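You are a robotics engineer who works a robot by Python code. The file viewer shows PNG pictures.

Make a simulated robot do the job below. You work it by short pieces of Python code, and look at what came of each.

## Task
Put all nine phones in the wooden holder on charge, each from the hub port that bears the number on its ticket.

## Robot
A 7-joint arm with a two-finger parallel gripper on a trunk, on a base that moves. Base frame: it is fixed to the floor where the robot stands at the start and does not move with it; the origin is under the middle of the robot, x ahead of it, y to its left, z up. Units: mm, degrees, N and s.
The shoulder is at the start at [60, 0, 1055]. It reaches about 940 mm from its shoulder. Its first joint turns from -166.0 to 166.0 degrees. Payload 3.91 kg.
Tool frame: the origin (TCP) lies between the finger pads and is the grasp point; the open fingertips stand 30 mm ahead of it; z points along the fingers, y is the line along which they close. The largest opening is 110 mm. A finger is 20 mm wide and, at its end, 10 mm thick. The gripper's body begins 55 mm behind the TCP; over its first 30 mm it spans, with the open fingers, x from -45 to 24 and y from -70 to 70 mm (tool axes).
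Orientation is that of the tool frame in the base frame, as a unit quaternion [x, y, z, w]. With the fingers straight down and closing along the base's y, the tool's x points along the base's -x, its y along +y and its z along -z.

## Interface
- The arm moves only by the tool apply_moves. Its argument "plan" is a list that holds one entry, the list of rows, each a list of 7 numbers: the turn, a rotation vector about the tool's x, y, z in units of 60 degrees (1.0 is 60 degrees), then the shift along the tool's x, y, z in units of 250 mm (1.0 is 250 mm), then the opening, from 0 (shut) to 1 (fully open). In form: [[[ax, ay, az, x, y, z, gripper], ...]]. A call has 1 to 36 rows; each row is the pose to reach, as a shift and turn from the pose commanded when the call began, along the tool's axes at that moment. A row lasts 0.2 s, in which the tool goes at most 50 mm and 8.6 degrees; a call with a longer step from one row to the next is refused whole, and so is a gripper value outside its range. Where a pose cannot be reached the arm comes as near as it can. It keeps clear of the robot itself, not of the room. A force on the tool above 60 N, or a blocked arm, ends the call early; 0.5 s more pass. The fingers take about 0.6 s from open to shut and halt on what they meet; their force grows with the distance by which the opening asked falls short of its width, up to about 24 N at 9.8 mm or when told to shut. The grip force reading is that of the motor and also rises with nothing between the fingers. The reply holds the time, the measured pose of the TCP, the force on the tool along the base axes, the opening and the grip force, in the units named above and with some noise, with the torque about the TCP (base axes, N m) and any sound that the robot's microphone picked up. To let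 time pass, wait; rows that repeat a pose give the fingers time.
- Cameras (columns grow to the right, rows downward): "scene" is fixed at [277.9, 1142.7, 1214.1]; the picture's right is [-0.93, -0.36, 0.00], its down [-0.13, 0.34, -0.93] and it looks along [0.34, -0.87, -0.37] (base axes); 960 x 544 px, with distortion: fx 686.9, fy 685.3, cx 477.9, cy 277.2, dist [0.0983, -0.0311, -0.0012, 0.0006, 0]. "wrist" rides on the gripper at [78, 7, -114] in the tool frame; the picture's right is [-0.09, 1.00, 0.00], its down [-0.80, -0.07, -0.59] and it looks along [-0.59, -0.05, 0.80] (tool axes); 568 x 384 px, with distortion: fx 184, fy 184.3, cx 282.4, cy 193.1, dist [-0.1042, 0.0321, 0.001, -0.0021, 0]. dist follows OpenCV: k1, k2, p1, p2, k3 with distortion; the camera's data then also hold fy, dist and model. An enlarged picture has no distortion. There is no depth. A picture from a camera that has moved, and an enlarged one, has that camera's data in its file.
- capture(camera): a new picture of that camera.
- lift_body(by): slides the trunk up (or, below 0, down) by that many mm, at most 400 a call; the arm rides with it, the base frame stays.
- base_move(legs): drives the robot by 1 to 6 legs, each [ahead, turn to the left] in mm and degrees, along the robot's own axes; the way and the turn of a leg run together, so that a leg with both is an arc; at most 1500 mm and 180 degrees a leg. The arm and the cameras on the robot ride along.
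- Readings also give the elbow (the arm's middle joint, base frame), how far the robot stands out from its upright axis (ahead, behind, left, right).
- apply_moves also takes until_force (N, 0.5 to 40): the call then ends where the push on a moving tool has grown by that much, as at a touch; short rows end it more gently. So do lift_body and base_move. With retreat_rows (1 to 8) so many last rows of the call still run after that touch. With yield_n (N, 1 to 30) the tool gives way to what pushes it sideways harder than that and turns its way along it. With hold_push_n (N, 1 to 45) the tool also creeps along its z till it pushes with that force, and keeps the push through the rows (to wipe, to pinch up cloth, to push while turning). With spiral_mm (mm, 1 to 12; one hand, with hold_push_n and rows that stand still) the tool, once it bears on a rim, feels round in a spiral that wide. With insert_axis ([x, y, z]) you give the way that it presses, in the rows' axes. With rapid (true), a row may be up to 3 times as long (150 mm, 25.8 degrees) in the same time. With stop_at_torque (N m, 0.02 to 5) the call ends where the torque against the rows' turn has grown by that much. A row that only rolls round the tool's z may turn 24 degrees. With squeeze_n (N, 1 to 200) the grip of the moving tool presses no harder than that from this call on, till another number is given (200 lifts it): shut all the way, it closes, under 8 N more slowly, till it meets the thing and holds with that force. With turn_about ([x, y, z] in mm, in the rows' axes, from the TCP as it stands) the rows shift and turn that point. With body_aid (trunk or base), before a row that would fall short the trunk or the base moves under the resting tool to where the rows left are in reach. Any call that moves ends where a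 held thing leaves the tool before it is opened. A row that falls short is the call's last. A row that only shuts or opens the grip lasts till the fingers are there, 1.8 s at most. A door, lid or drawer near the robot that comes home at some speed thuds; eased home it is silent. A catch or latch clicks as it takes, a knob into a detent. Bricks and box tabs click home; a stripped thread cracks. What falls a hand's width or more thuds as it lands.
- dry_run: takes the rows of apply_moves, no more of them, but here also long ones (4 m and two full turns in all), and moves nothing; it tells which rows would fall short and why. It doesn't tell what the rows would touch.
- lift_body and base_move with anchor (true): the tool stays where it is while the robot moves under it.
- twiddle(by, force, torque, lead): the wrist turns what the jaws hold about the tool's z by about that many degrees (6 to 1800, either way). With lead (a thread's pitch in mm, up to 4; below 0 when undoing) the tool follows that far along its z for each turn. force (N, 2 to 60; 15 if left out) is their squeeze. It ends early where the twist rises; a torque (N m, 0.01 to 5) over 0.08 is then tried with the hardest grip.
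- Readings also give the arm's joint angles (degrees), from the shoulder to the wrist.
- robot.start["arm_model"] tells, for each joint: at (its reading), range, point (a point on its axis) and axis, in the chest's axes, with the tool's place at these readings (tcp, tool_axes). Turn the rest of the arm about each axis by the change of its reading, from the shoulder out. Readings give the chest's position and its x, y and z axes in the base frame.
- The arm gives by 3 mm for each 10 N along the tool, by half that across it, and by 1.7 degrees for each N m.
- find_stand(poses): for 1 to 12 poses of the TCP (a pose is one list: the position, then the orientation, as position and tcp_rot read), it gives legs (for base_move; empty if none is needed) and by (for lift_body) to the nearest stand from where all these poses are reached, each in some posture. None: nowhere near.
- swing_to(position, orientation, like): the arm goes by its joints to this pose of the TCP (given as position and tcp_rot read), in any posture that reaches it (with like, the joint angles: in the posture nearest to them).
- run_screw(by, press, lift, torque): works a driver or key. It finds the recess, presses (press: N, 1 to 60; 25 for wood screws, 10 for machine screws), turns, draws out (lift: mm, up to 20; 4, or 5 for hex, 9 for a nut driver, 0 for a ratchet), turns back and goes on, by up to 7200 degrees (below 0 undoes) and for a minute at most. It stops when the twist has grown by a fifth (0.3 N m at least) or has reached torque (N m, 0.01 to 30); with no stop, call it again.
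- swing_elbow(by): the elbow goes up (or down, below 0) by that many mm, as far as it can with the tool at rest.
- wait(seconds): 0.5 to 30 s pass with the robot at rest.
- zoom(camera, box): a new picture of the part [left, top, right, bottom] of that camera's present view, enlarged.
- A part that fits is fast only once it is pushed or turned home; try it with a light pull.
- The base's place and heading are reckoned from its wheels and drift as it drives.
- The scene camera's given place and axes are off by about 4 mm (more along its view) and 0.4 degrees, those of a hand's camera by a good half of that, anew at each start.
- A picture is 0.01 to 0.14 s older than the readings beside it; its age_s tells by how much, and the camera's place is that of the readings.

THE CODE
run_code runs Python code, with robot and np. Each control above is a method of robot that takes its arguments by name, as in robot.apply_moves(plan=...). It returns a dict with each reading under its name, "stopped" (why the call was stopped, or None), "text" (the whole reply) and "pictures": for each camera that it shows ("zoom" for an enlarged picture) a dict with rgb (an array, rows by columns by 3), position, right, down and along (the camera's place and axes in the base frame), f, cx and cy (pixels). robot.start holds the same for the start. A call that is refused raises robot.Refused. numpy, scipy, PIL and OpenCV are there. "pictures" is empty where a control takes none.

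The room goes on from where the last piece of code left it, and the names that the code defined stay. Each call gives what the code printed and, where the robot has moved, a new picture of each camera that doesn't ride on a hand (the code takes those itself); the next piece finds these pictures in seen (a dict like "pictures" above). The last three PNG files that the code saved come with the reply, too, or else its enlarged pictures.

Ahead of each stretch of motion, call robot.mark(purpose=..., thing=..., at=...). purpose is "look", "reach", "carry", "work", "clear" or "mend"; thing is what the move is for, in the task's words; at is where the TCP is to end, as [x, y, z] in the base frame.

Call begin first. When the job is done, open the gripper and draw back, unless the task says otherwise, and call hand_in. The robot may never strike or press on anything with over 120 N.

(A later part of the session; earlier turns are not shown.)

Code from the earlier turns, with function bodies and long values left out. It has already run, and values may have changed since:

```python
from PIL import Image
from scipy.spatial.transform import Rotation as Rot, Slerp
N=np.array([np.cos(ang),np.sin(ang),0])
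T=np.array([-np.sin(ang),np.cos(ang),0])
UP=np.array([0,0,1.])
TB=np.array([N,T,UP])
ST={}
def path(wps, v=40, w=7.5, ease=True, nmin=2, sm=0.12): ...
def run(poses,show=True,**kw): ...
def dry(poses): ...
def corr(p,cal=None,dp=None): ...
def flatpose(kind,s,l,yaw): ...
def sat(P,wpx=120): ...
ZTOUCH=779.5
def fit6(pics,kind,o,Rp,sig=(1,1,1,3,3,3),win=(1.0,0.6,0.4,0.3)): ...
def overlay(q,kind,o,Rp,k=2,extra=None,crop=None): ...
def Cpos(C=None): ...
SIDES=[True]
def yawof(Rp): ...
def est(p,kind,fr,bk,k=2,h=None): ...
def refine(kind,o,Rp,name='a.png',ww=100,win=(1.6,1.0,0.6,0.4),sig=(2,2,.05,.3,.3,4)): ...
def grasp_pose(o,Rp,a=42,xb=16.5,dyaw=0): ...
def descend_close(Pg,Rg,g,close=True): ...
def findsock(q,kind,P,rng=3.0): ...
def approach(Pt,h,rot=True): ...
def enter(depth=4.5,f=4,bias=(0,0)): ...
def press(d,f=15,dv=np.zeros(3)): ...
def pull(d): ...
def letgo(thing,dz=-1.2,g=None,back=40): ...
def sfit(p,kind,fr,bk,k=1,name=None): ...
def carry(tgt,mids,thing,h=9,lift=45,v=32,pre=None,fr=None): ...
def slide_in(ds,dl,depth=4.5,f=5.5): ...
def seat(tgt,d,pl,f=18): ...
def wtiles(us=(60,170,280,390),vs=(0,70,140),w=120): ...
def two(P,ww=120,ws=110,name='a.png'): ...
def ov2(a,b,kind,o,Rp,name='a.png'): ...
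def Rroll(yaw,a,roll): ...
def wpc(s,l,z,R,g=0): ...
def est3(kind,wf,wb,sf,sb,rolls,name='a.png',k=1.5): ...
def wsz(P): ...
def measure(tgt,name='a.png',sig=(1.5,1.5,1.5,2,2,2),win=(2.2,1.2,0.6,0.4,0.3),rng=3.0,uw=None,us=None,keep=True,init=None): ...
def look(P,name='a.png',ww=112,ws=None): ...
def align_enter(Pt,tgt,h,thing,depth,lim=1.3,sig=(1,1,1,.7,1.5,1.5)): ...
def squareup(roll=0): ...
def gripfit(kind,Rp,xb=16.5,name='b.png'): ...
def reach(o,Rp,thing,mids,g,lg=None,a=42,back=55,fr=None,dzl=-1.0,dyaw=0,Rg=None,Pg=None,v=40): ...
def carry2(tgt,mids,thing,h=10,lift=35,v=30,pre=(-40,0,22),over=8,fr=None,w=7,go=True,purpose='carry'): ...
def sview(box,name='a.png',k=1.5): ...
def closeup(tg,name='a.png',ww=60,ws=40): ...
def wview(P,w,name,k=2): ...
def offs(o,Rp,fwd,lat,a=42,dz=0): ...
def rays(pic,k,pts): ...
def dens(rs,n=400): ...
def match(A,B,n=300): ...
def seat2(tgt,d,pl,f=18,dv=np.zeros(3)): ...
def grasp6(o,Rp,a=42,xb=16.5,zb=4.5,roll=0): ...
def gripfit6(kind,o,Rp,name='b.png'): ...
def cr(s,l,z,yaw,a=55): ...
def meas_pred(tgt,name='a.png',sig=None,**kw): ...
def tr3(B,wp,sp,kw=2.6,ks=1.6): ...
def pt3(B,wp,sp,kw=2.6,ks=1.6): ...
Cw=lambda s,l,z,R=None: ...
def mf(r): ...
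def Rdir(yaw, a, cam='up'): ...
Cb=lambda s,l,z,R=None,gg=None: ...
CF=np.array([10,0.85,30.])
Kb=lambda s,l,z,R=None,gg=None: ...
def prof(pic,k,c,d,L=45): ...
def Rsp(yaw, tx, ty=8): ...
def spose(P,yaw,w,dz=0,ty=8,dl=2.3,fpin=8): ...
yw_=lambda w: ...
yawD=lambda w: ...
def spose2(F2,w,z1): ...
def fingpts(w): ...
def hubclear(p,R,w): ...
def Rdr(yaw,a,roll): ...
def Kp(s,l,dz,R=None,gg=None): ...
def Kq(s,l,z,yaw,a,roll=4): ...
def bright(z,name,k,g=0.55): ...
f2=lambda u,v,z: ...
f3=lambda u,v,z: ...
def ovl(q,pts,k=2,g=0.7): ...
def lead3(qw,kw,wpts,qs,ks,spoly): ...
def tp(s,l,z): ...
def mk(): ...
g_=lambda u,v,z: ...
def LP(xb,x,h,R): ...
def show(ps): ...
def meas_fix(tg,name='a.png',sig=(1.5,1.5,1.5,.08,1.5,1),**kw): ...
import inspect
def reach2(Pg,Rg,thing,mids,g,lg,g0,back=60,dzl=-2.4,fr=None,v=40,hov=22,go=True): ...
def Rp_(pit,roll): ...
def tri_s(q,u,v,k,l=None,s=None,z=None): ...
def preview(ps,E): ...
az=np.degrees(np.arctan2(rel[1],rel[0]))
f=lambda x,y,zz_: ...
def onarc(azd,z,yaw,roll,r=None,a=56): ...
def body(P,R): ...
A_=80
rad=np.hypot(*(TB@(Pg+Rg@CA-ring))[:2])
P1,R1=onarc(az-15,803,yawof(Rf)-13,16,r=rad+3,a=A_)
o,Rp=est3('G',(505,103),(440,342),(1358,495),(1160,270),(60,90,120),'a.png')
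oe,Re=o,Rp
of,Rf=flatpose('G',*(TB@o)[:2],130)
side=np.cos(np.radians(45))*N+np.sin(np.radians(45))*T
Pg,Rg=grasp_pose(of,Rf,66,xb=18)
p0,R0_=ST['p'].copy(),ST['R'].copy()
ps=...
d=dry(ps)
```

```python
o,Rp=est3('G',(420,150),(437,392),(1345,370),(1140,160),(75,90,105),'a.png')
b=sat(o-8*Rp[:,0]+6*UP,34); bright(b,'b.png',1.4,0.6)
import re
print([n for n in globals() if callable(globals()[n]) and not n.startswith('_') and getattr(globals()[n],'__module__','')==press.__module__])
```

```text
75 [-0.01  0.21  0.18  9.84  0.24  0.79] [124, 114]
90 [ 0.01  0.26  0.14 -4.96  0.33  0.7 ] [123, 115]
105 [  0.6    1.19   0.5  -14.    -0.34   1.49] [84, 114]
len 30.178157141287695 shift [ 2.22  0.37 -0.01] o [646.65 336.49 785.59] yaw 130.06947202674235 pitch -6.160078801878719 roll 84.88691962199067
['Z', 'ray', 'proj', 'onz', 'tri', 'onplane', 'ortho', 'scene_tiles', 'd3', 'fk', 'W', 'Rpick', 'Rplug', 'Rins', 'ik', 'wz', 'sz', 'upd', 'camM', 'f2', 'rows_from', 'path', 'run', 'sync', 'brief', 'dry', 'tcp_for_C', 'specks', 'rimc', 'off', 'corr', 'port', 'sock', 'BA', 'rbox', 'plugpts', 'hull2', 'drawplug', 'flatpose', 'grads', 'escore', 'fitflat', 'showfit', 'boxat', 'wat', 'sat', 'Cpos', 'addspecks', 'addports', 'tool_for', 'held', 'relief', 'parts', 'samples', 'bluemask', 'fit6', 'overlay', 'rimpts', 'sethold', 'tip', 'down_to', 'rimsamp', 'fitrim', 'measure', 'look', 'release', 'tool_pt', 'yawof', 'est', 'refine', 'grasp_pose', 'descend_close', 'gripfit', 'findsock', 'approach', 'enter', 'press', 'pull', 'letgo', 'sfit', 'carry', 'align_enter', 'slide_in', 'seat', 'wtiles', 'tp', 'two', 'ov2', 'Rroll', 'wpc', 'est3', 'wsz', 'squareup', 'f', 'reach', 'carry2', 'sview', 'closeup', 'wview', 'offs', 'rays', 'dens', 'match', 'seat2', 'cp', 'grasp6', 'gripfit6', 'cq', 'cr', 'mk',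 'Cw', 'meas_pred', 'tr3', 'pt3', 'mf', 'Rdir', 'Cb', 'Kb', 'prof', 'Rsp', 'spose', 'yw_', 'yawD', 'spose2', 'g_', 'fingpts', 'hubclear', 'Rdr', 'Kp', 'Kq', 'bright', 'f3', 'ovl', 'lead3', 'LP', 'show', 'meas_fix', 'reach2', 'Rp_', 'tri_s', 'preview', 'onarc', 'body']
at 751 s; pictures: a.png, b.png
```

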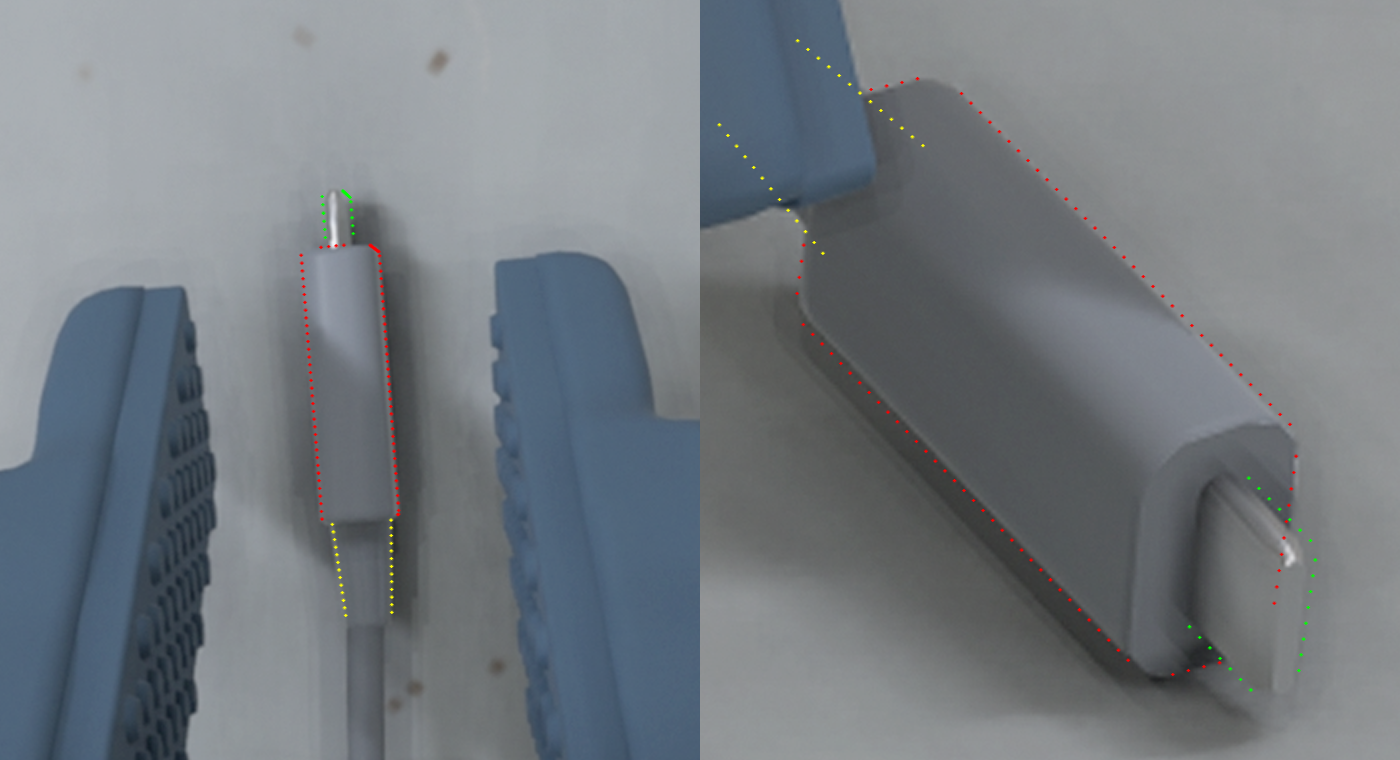

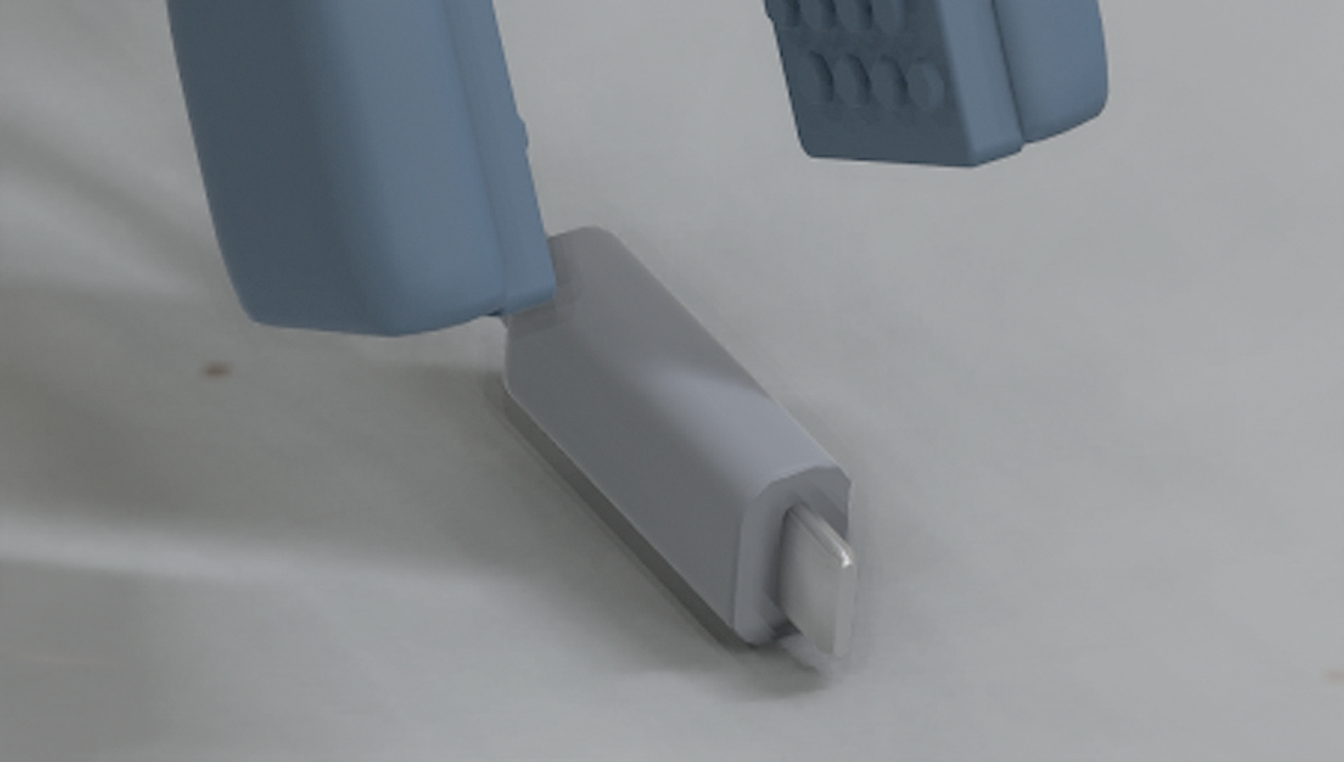

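```python
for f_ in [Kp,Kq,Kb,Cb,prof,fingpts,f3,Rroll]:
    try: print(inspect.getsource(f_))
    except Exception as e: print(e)
import linecache
ks=[k for k in linecache.cache if not k.endswith('.py') or 'piece' in k or 'code' in k]
print(len(ks),ks[-5:])
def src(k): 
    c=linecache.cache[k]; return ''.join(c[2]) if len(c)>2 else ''
hit=[k for k in ks if 'Kq(' in src(k) or 'Kp(' in src(k)]; print(hit)
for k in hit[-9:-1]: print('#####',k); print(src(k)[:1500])
```

```text
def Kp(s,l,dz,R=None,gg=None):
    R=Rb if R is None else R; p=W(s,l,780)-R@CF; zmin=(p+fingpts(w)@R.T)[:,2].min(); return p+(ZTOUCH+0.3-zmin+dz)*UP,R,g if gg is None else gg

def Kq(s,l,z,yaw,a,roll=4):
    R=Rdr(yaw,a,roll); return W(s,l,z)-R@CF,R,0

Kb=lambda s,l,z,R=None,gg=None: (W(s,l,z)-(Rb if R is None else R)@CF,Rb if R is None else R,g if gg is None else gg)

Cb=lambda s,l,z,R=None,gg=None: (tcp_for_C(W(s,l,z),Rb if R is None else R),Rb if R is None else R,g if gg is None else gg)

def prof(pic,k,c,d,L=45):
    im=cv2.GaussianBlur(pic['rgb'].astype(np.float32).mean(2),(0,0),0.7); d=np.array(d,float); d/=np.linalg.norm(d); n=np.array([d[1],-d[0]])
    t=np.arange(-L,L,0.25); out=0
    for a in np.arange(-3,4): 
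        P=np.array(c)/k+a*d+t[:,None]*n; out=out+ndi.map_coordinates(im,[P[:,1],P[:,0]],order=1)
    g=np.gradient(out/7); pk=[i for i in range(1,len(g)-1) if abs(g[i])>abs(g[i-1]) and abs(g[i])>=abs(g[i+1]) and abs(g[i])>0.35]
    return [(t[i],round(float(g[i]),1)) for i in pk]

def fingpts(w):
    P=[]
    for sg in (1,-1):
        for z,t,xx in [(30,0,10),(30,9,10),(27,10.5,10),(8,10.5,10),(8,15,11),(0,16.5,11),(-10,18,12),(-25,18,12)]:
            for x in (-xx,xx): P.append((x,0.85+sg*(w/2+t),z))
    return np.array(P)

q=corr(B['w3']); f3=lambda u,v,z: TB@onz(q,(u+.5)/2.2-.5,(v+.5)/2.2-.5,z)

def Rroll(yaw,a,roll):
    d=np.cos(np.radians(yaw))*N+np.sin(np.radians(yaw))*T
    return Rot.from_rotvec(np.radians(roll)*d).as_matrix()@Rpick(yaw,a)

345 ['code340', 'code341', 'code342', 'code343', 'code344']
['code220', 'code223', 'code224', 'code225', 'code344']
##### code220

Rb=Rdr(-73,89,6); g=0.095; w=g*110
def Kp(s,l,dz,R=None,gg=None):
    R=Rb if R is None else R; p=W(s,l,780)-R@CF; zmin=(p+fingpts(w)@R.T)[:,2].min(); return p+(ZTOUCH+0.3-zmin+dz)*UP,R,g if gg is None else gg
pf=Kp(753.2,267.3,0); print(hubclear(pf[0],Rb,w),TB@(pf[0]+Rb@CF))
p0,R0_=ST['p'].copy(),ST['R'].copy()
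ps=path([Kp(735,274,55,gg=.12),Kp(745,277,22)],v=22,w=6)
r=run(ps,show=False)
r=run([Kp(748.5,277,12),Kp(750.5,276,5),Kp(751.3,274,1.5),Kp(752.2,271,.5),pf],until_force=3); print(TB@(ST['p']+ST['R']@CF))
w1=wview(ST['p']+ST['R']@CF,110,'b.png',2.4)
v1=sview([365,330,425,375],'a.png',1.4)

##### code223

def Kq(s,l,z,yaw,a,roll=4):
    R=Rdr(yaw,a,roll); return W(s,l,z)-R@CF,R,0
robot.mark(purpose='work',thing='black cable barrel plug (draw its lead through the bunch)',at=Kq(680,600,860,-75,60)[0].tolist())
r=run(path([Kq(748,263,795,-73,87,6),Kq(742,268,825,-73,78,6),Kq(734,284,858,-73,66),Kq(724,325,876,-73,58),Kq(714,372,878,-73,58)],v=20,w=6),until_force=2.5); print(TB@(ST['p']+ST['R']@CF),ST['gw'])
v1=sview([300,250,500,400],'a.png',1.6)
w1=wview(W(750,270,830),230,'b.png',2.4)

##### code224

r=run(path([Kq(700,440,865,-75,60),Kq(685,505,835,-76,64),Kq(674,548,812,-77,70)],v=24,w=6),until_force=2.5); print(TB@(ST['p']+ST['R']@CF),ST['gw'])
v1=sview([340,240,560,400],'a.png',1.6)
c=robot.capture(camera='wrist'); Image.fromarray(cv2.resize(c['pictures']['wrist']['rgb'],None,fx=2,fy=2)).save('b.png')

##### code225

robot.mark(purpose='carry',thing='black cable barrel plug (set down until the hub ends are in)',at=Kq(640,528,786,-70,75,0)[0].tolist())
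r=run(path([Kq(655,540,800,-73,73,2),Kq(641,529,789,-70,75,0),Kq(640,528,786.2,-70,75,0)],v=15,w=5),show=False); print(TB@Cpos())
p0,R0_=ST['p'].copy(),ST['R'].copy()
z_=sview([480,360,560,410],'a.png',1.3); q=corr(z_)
at 751 s; pictures: none, as the robot has not moved
```

```python
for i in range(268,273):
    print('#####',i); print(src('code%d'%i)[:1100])
print(CF, ST['gw'], TB@Cpos())
```

```text
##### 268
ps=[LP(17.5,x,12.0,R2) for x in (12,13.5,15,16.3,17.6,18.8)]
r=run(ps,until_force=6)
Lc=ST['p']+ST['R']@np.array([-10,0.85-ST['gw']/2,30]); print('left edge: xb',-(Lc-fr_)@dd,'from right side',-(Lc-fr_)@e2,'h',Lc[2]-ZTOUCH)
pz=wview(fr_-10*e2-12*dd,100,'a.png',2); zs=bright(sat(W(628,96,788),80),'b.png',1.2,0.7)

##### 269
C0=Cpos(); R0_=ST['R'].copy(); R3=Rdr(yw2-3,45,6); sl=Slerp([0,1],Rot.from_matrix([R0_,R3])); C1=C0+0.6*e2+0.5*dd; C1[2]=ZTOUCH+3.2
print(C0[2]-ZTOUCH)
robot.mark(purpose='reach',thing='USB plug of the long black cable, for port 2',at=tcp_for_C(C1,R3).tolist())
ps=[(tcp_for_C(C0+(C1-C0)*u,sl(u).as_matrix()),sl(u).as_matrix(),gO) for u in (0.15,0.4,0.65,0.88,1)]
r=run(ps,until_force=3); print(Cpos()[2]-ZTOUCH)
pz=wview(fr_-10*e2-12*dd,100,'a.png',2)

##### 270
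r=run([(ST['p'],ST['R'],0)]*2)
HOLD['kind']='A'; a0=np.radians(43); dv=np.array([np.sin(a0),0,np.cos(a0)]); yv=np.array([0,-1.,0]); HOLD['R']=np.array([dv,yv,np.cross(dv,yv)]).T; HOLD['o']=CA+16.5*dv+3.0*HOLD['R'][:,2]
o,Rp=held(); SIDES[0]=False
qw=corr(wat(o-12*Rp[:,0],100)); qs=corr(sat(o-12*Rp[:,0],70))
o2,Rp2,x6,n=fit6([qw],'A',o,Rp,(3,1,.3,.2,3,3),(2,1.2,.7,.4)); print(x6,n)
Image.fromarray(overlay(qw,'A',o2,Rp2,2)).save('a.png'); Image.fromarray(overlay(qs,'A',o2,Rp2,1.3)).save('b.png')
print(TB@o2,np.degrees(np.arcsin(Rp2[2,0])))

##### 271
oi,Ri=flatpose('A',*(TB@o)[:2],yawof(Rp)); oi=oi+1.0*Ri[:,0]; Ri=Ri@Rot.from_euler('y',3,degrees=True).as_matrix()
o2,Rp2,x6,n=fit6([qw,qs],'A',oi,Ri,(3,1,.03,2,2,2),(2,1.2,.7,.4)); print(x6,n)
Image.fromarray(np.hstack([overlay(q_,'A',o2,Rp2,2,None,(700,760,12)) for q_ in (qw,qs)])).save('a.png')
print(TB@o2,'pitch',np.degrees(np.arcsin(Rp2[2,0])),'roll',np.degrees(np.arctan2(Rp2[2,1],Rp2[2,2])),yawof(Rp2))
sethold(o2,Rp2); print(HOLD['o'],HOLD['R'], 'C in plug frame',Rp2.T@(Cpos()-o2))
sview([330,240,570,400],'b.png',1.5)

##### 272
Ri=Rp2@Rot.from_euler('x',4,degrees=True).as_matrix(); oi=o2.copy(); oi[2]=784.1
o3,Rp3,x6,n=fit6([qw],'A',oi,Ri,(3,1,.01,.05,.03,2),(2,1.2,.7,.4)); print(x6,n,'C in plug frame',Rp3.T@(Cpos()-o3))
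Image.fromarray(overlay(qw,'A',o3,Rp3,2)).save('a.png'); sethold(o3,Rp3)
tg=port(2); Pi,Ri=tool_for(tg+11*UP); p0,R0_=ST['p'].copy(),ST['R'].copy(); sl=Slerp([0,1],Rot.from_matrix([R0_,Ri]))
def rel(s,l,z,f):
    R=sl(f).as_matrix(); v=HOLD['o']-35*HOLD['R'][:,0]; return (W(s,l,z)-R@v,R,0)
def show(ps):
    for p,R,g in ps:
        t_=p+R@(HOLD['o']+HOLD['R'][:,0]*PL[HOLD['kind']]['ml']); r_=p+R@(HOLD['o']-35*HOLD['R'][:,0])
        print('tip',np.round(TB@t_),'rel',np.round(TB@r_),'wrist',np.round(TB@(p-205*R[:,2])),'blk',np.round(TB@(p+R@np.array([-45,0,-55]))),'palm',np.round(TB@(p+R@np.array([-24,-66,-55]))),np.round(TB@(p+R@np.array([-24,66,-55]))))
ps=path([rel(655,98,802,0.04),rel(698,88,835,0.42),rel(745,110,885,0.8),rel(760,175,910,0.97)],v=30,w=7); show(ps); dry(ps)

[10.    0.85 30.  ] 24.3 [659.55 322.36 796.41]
at 751 s; pictures: none, as the robot has not moved
```

```python
oe,Re=o,Rp; yw=yawof(Re); dd=np.cos(np.radians(yw))*N+np.sin(np.radians(yw))*T; eR=np.cross(dd,UP)
gO=11.6/110; Fv=np.array([-10,0.85-11.6/2,30]); A_=56; Rt=Rdr(yw,A_,0); print('tool y . eR',Rt[:,1]@eR)
Ft=oe-17.0*dd+5.6*eR; Ft[2]=ZTOUCH+11; Pt_=Ft-Rt@Fv
robot.mark(purpose='mend',thing="small plug of the lead from port 1, rolled flat for gripping",at=Pt_.tolist())
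run(path([(Pt_+6*UP,Rt,gO),(Pt_+4.5*UP,Rt,gO)],v=5,w=4),show=False)
def Erel():
    E=ST['p']+ST['R']@np.array([-10,0.85-ST['gw']/2,30]); v=E-oe; print('E: xb',round(-v@dd,1),'right',round(v@eR,1),'h',round(E[2]-ZTOUCH,1),'gw',ST['gw']); return E
Erel()
def views(k=0):
    pz=wview(oe-12*dd-k*eR,80,'a.png',2); zs=bright(sat(oe-10*dd-k*eR+3*UP,40),'b.png',1.2,0.6); return pz,zs
pz,zs=views()
```

```text
tool y . eR 1.0000000000000002
E: xb 16.7 right 5.2 h 14.7 gw 10.9
at 752 s; pictures: scene, a.png, b.png
```

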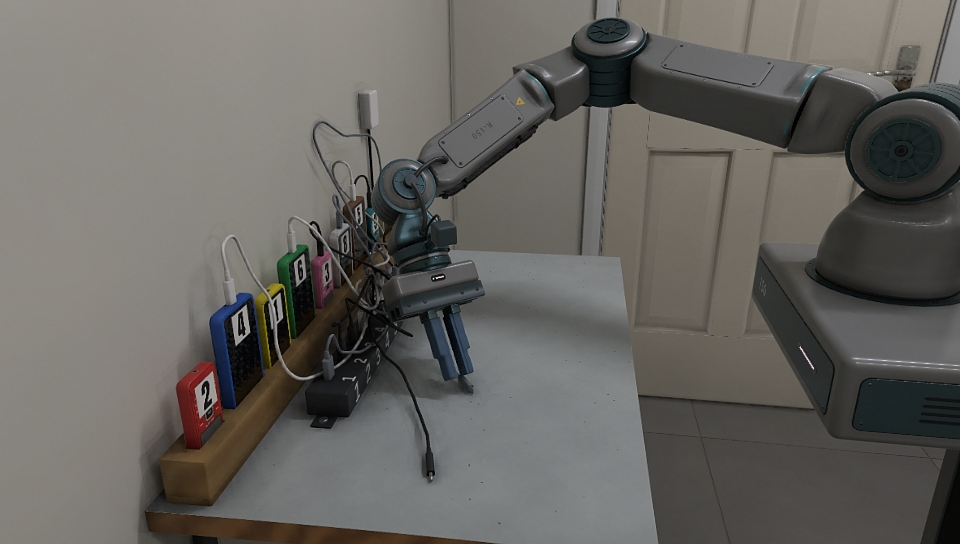

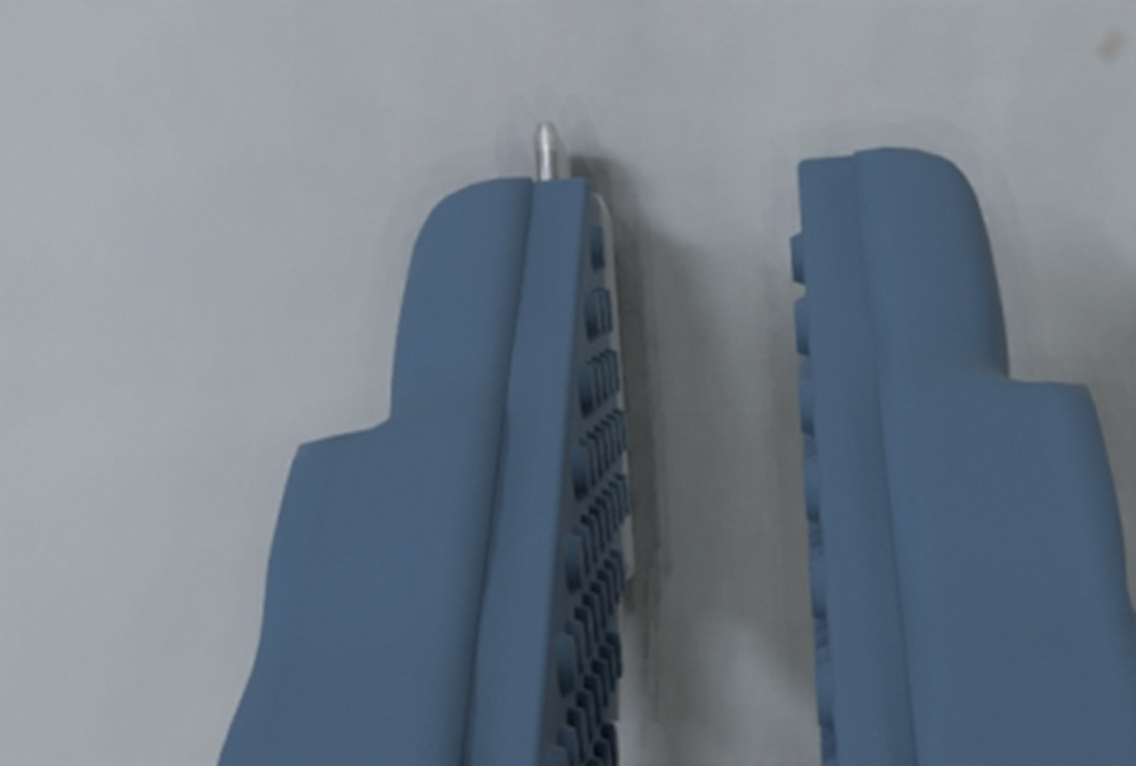

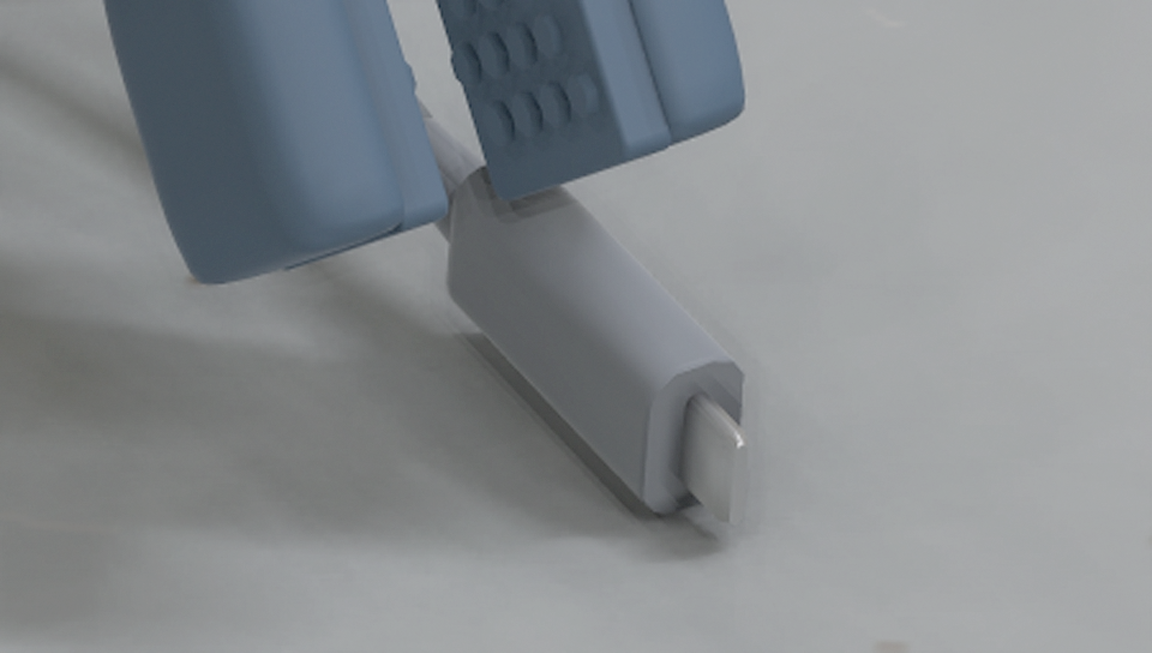

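```python
gO=12.3/110
p0,R0_=ST['p'].copy(),ST['R'].copy()
run([(p0+1.3*eR,R0_,gO)]*2,show=False); E=Erel(); p0,R0_=ST['p'].copy(),ST['R'].copy(); h0=E[2]-ZTOUCH
r=run([(p0+(h-h0)*UP,R0_,gO) for h in (13.2,12.2,11.4,10.7,10.0,9.3,8.6)],until_force=2.5); E=Erel()
pz,zs=views()
```

```text
E: xb 16.8 right 5.8 h 14.4 gw 12.0
stop: stopped in row 7: the force on the tool changed by as much as was asked; the commanded pose now lies on the row's line, as far along as the tool got | tcp [672.03 323.91 820.61] | F [-0.81 -0.84  0.1 ] | gw 12.0 0.0 | q [ 34.  77.  64.  87. 143. -66. -99.] | t 754.9
   > joints allow a turn about the tool's z of: [280.0, -90.0]
   > stopped in row 7: the force on the tool changed by as much as was asked; the commanded pose now lies on the row's line, as far along as the tool got
E: xb 17.3 right 6.2 h 10.7 gw 12.0
at 755 s; pictures: scene, a.png, b.png
```

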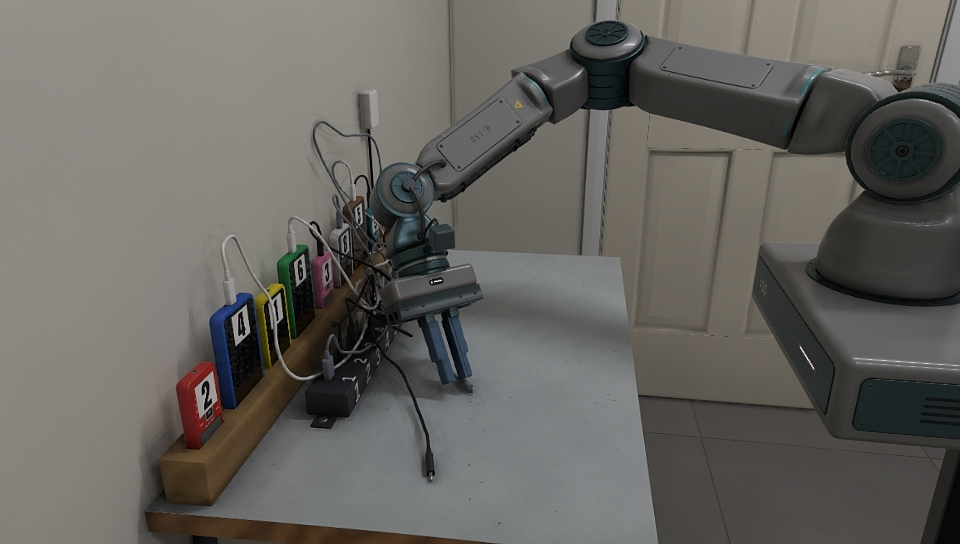

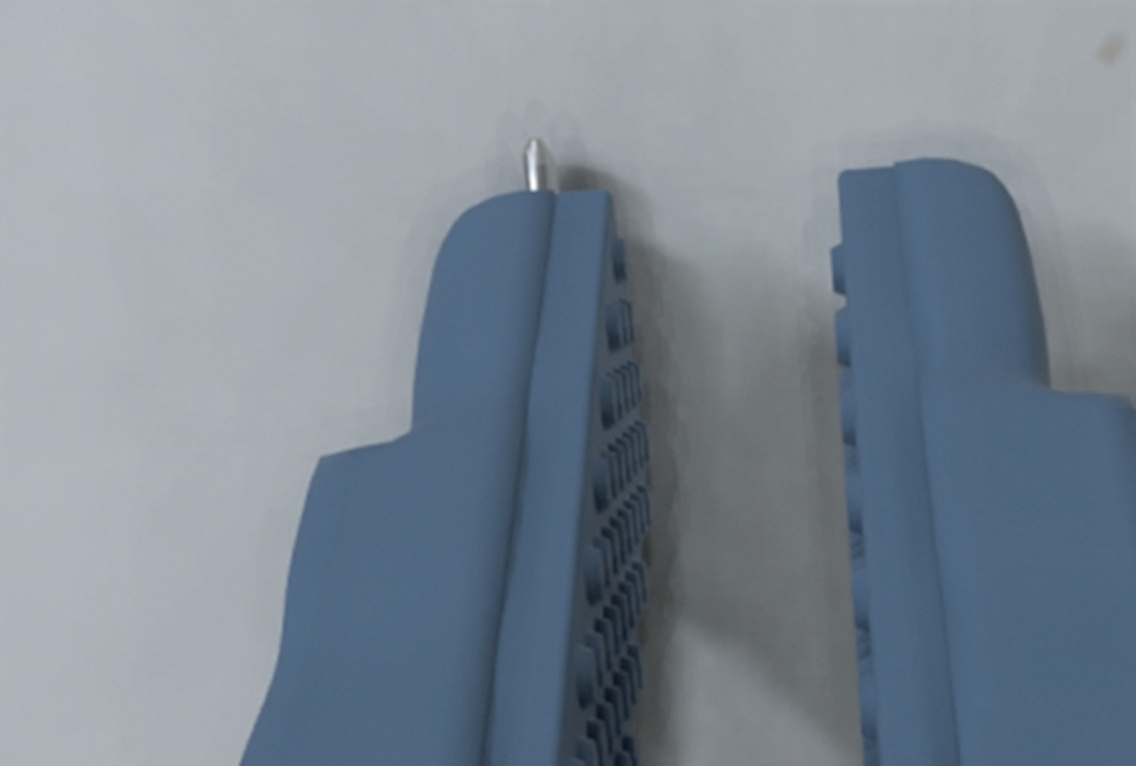

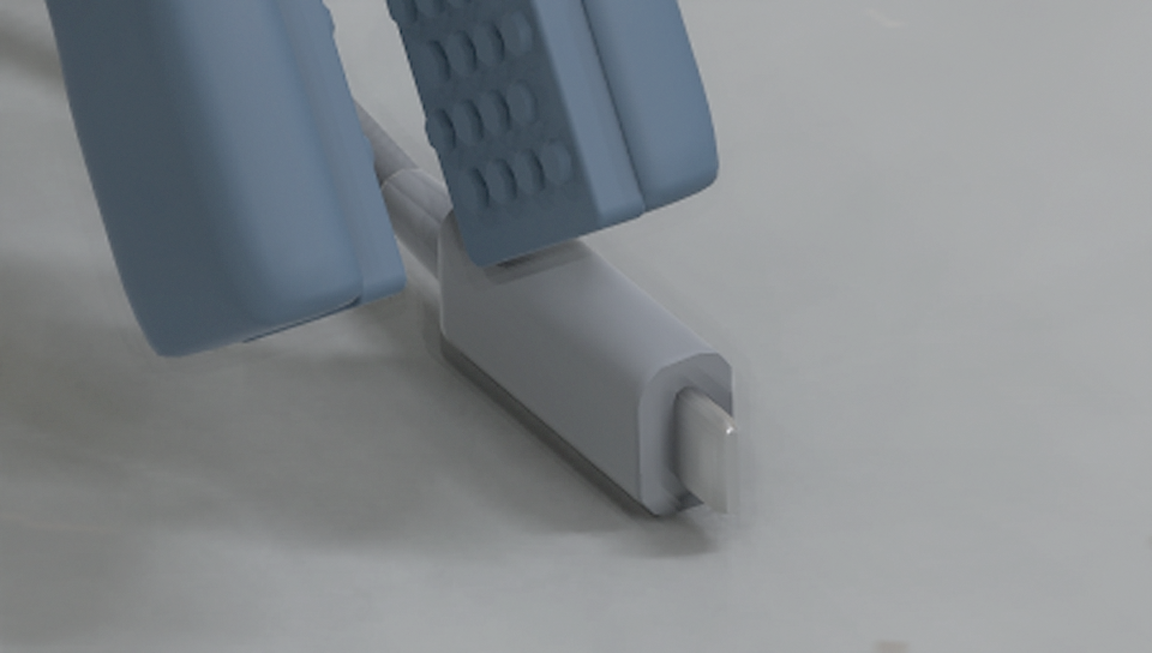

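```python
Ec=E.copy(); Rc=ST['R'].copy(); Fv=np.array([-10,0.85-ST['gw']/2,30])
def EP(x,z,ro,b=0):
    R=Rot.from_rotvec(np.radians(ro)*dd).as_matrix()@Rc; return (Ec-x*eR+z*UP-b*dd-R@Fv,R,gO)
ps=[EP(*t) for t in [(0,-0.9,0),(0.3,-1.4,0),(1.5,-1.1,0),(3,-0.7,0),(4.6,-0.5,1),(6.1,-0.6,2.5),(7.6,-0.8,4.5),(9,-1.2,7),(10.5,-1.8,9.5),(11.8,-2.4,11.5),(13,-3.0,13),(13.8,-3.4,14)]]
r=run(ps,until_force=12); E=Erel()
pz,zs=views(7)
```

```text
stop: None | tcp [669.13 318.99 817.91] | F [2.17 0.93 5.8 ] | gw 11.9 0.0 | q [ 27.  77.  60.  80. 146. -78. -94.] | t 757.8
   > joints allow a turn about the tool's z of: [270.0, -90.0]
E: xb 19.4 right -6.3 h 10.1 gw 11.9
at 758 s; pictures: scene, a.png, b.png
```

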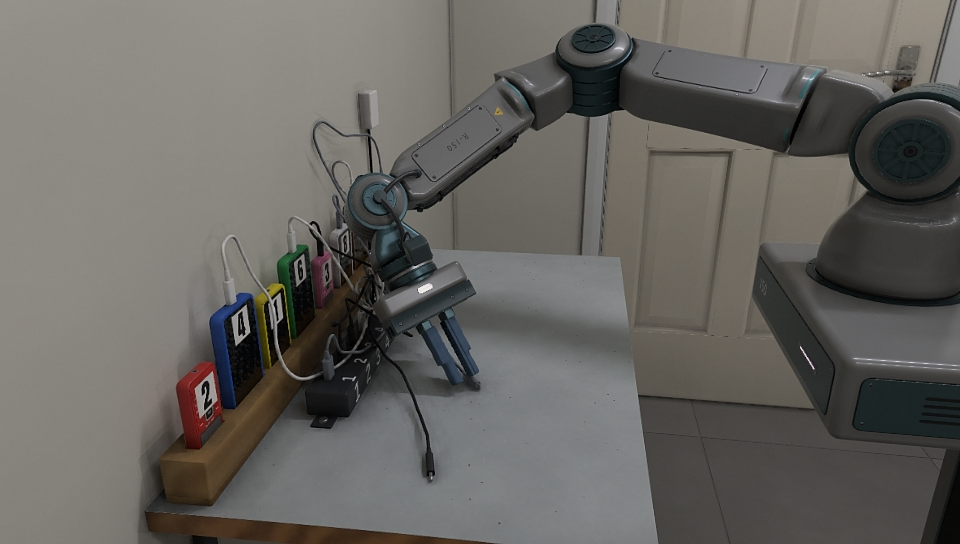

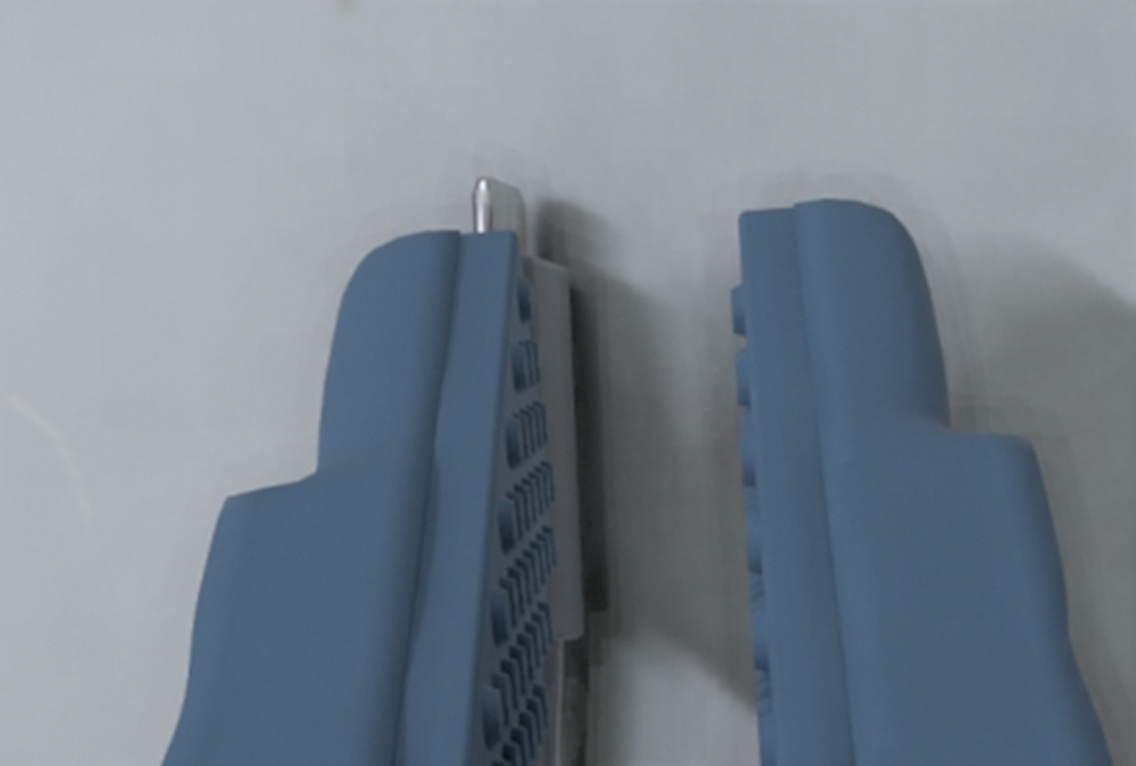

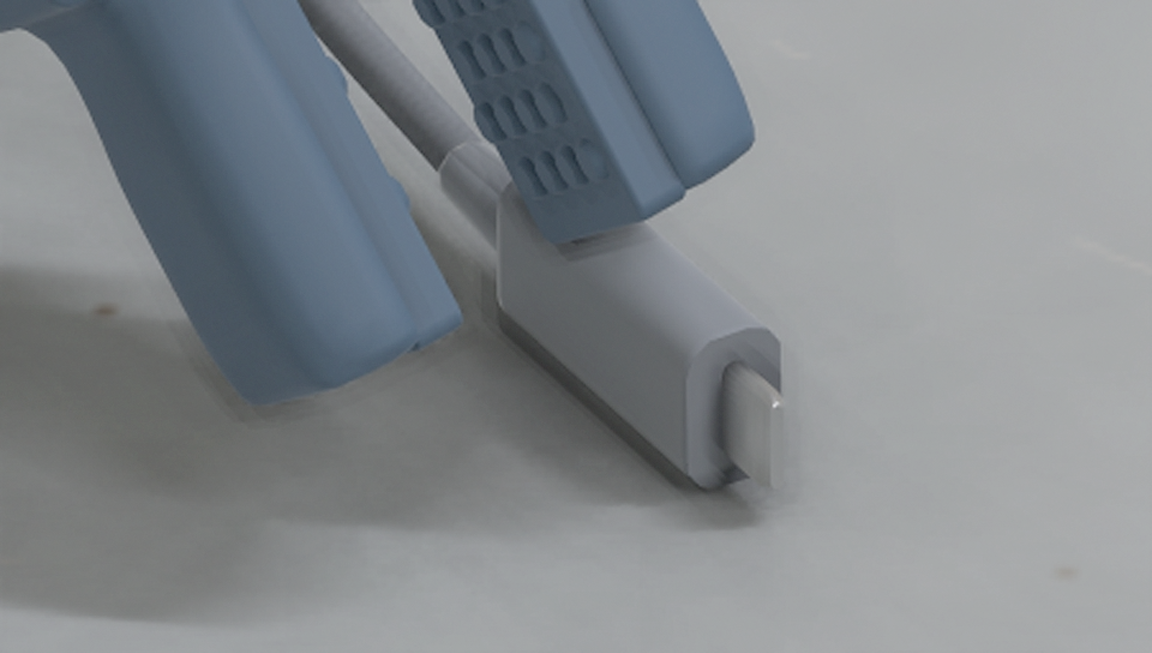

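```python
qa,qb=corr(pz),corr(zs); qb['position']=qb['position']+2.22*N+0.37*T
oi=oe-10.5*eR-1.5*dd; oi[2]=ZTOUCH+5.6; Rinit=np.array([dd,UP,np.cross(dd,UP)]).T
SIDES[0]=True
o1,R1_,x6,n=fit6([qb],'G',oi,Rinit,(3,.05,3,1,3,.3),(3,2,1.2,.8,.5)); print(x6,n,(o1-oe)@np.array([dd,eR,UP]).T,yawof(R1_))
o2,R2_,x6,n=fit6([qa,qb],'G',o1,R1_,(2,.5,2,2,3,.5),(1.2,.8,.5,.35)); print(x6,n,(o2-oe)@np.array([dd,eR,UP]).T,yawof(R2_),'roll',np.degrees(np.arctan2(R2_[2,1],R2_[2,2])))
pts=np.array([ST['p']+ST['R']@np.array([x,0.85+sg*(ST['gw']/2+t),30]) for sg in (1,-1) for t in (0,10) for x in (-10,10)])
Image.fromarray(np.hstack([overlay(q_,'G',o2,R2_,k_,pts,(700,760,12)) for q_,k_ in ((qa,2),(qb,1.5))])).save('a.png')
d2=R2_[:,0].copy(); d2[2]=0; d2/=np.linalg.norm(d2); e2=np.cross(d2,UP); v=E-o2; print('E xb',-v@d2,'right',v@e2,'h over plug centre',v[2])
```

```text
[-0.91  0.   -0.89  1.44 -1.94 -0.09] [105] [ -2.41 -11.39  -0.49] 128.13004023100112
[-1.04  0.69  0.6  -0.73  0.7  -1.55] [73, 96] [ -3.47 -10.81   0.18] 128.86360609631453 roll 90.72008832027579
E xb 15.83052438224748 right 4.812781634951983 h over plug centre 3.7843188417941747
at 758 s; pictures: a.png
```

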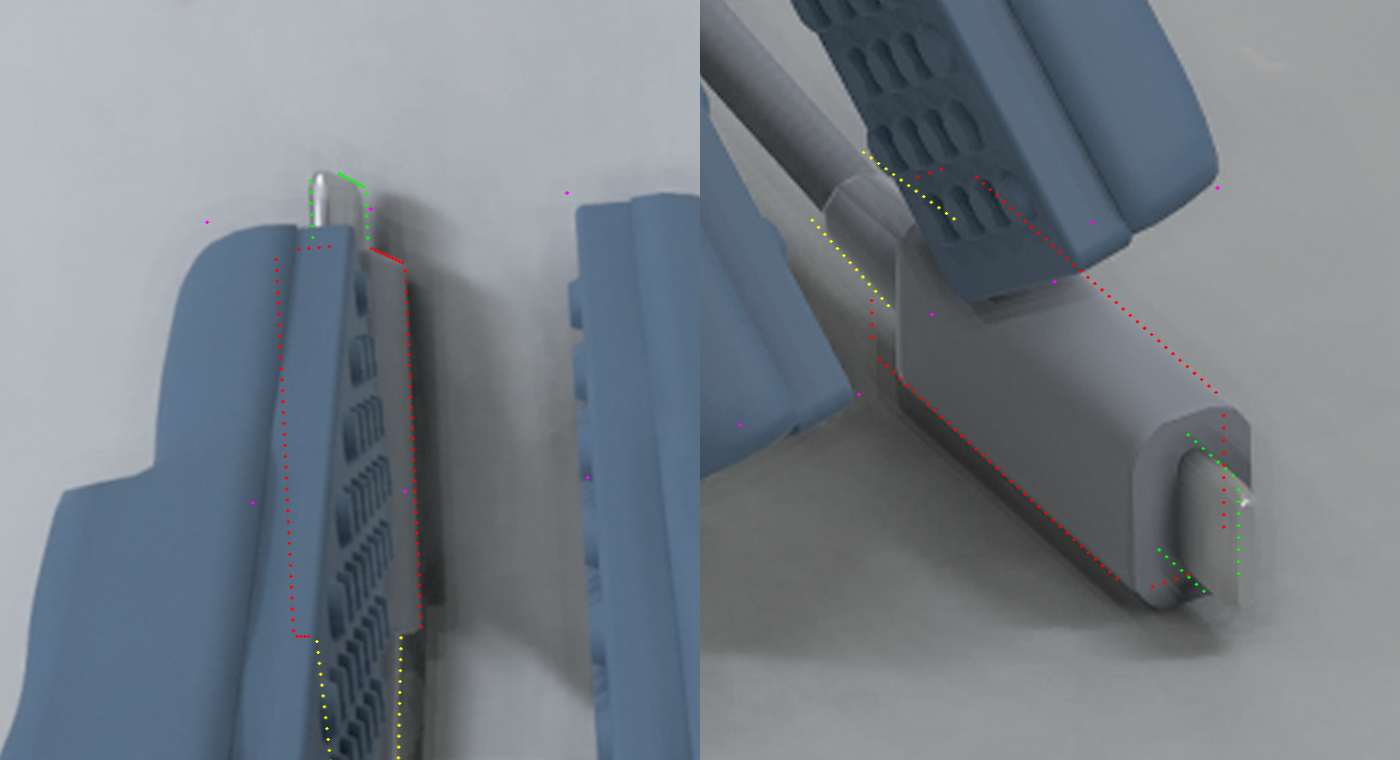

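```python
oe,Re=o2,R2_; dd,eR=d2,e2
p0,R0_=ST['p'].copy(),ST['R'].copy()
run([(p0+3.0*UP+0.6*eR,R0_,gO),(p0+4.6*UP,R0_,gO),(p0+4.8*UP-2*eR-0.7*dd,R0_,gO),(p0+4.6*UP-4.2*eR-1.5*dd,R0_,gO)],show=False); E=Erel()
pz,zs=views(0)
```

```text
E: xb 15.0 right -0.9 h 12.7 gw 12.0
at 759 s; pictures: scene, a.png, b.png
```

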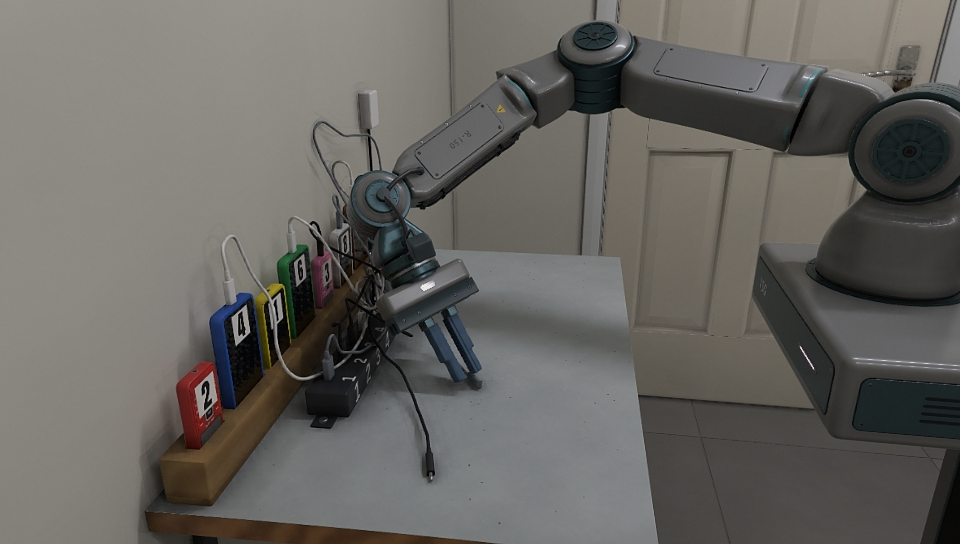

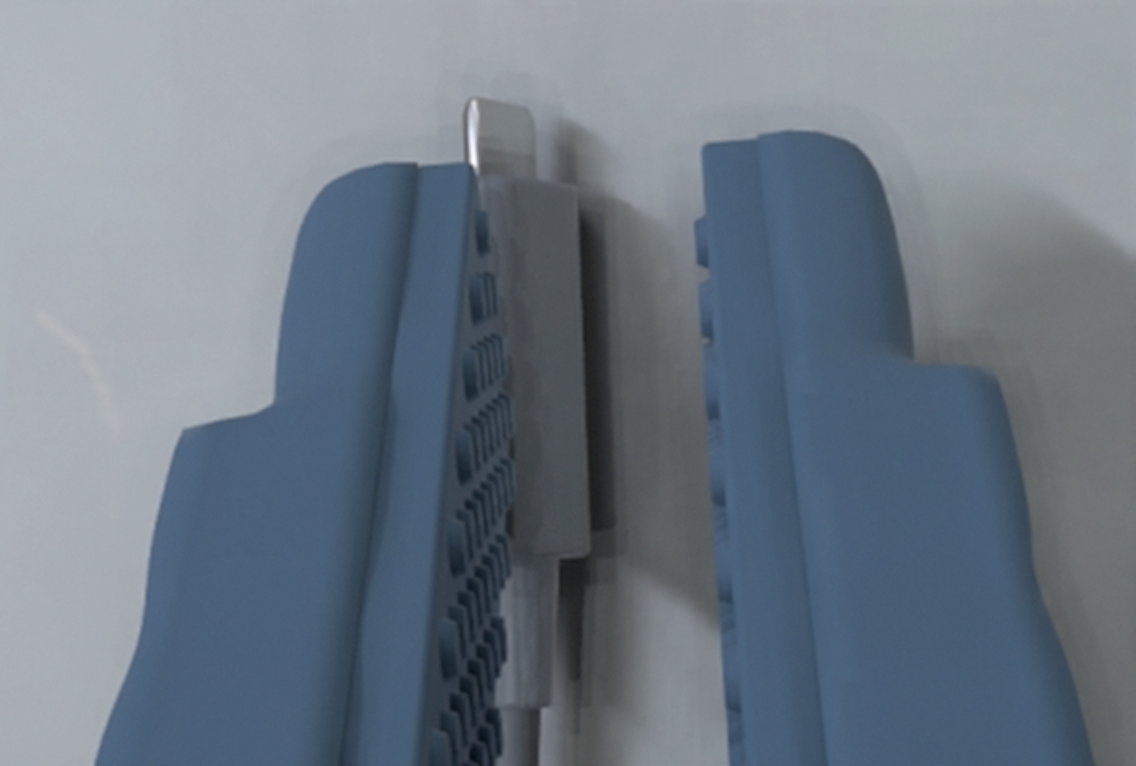

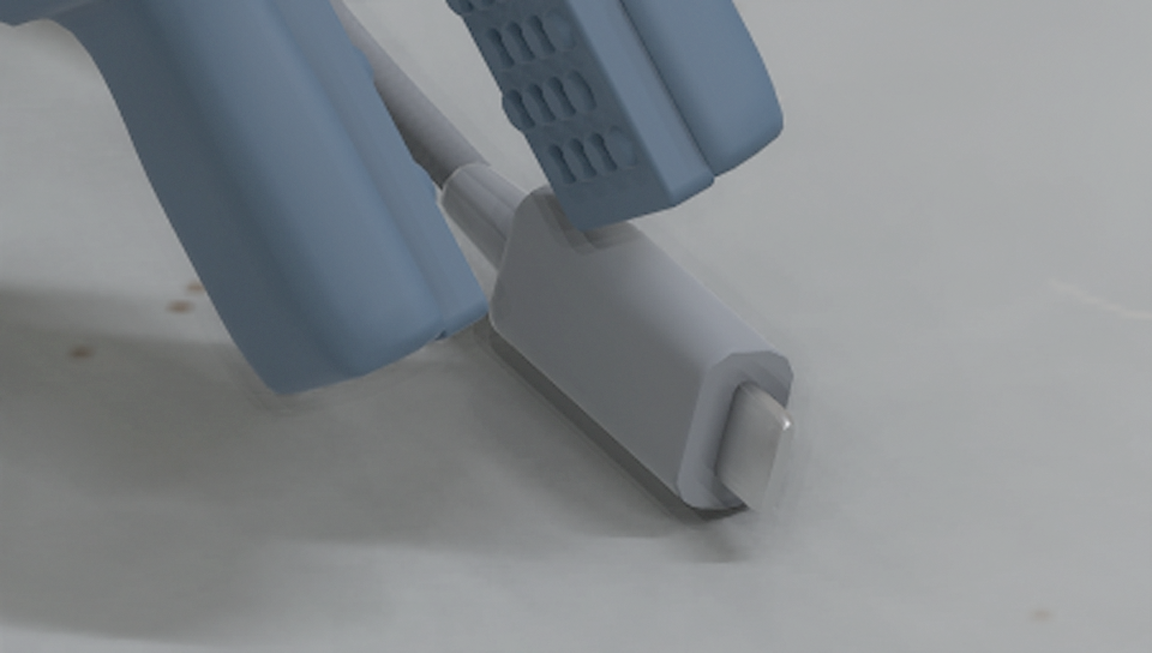

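```python
def fitnow(oi,ro,pit=0,yaw=None,name='a.png',sig=(2,1.5,1.5,8,3,2),rolls=(0,)):
    qa,qb=corr(pz),corr(zs); qb['position']=qb['position']+ST.get('csh',np.zeros(3)); SIDES[0]=True
    d=dd*np.cos(np.radians(pit))+UP*np.sin(np.radians(pit)); y=np.cross(UP,d); y/=np.linalg.norm(y); out=[]
    for dr in rolls:
        Rn=np.array([d,y,np.cross(d,y)]).T@Rot.from_euler('x',ro+dr,degrees=True).as_matrix()
        o_,R_,x6,n=fit6([qa,qb],'G',oi,Rn,sig,(2.5,1.8,1.2,.8,.5,.35)); out.append((sum(n),o_,R_))
    n,o_,R_=max(out,key=lambda t:t[0])
    print(n,'o',np.round((o_-oe)@np.array([dd,eR,UP]).T,1),'z',round(o_[2]-ZTOUCH,1),'yaw',round(yawof(R_),1),'roll',round(np.degrees(np.arctan2(R_[2,1],R_[2,2])),1),'pitch',round(np.degrees(np.arcsin(R_[2,0])),1))
    pts=np.array([ST['p']+ST['R']@np.array([-10,0.6+sg*(ST['gw']/2+0.45),30]) for sg in (-1,1)])
    print('left edge in plug frame',np.round(R_.T@(pts[0]-o_),1),'right edge',np.round(R_.T@(pts[1]-o_),1))
    Image.fromarray(np.hstack([overlay(q_,'G',o_,R_,k_,pts,(700,760,12)) for q_,k_ in ((qa,2),(qb,1.5))])).save(name); return o_,R_
ST['csh']=1.0*N+0.3*T
oi=oe-1.5*eR+1.0*dd; oi[2]=ZTOUCH+6.5
o3,R3=fitnow(oi,76,-2,rolls=(-6,0,6))
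```

```text
205 o [ 1.8 -3.7 -0. ] z 6.3 yaw 128.1 roll 77.7 pitch -0.4
left edge in plug frame [-16.8   5.8   3.7] right edge [-16.4   0.1  15.2]
at 759 s; pictures: a.png
```

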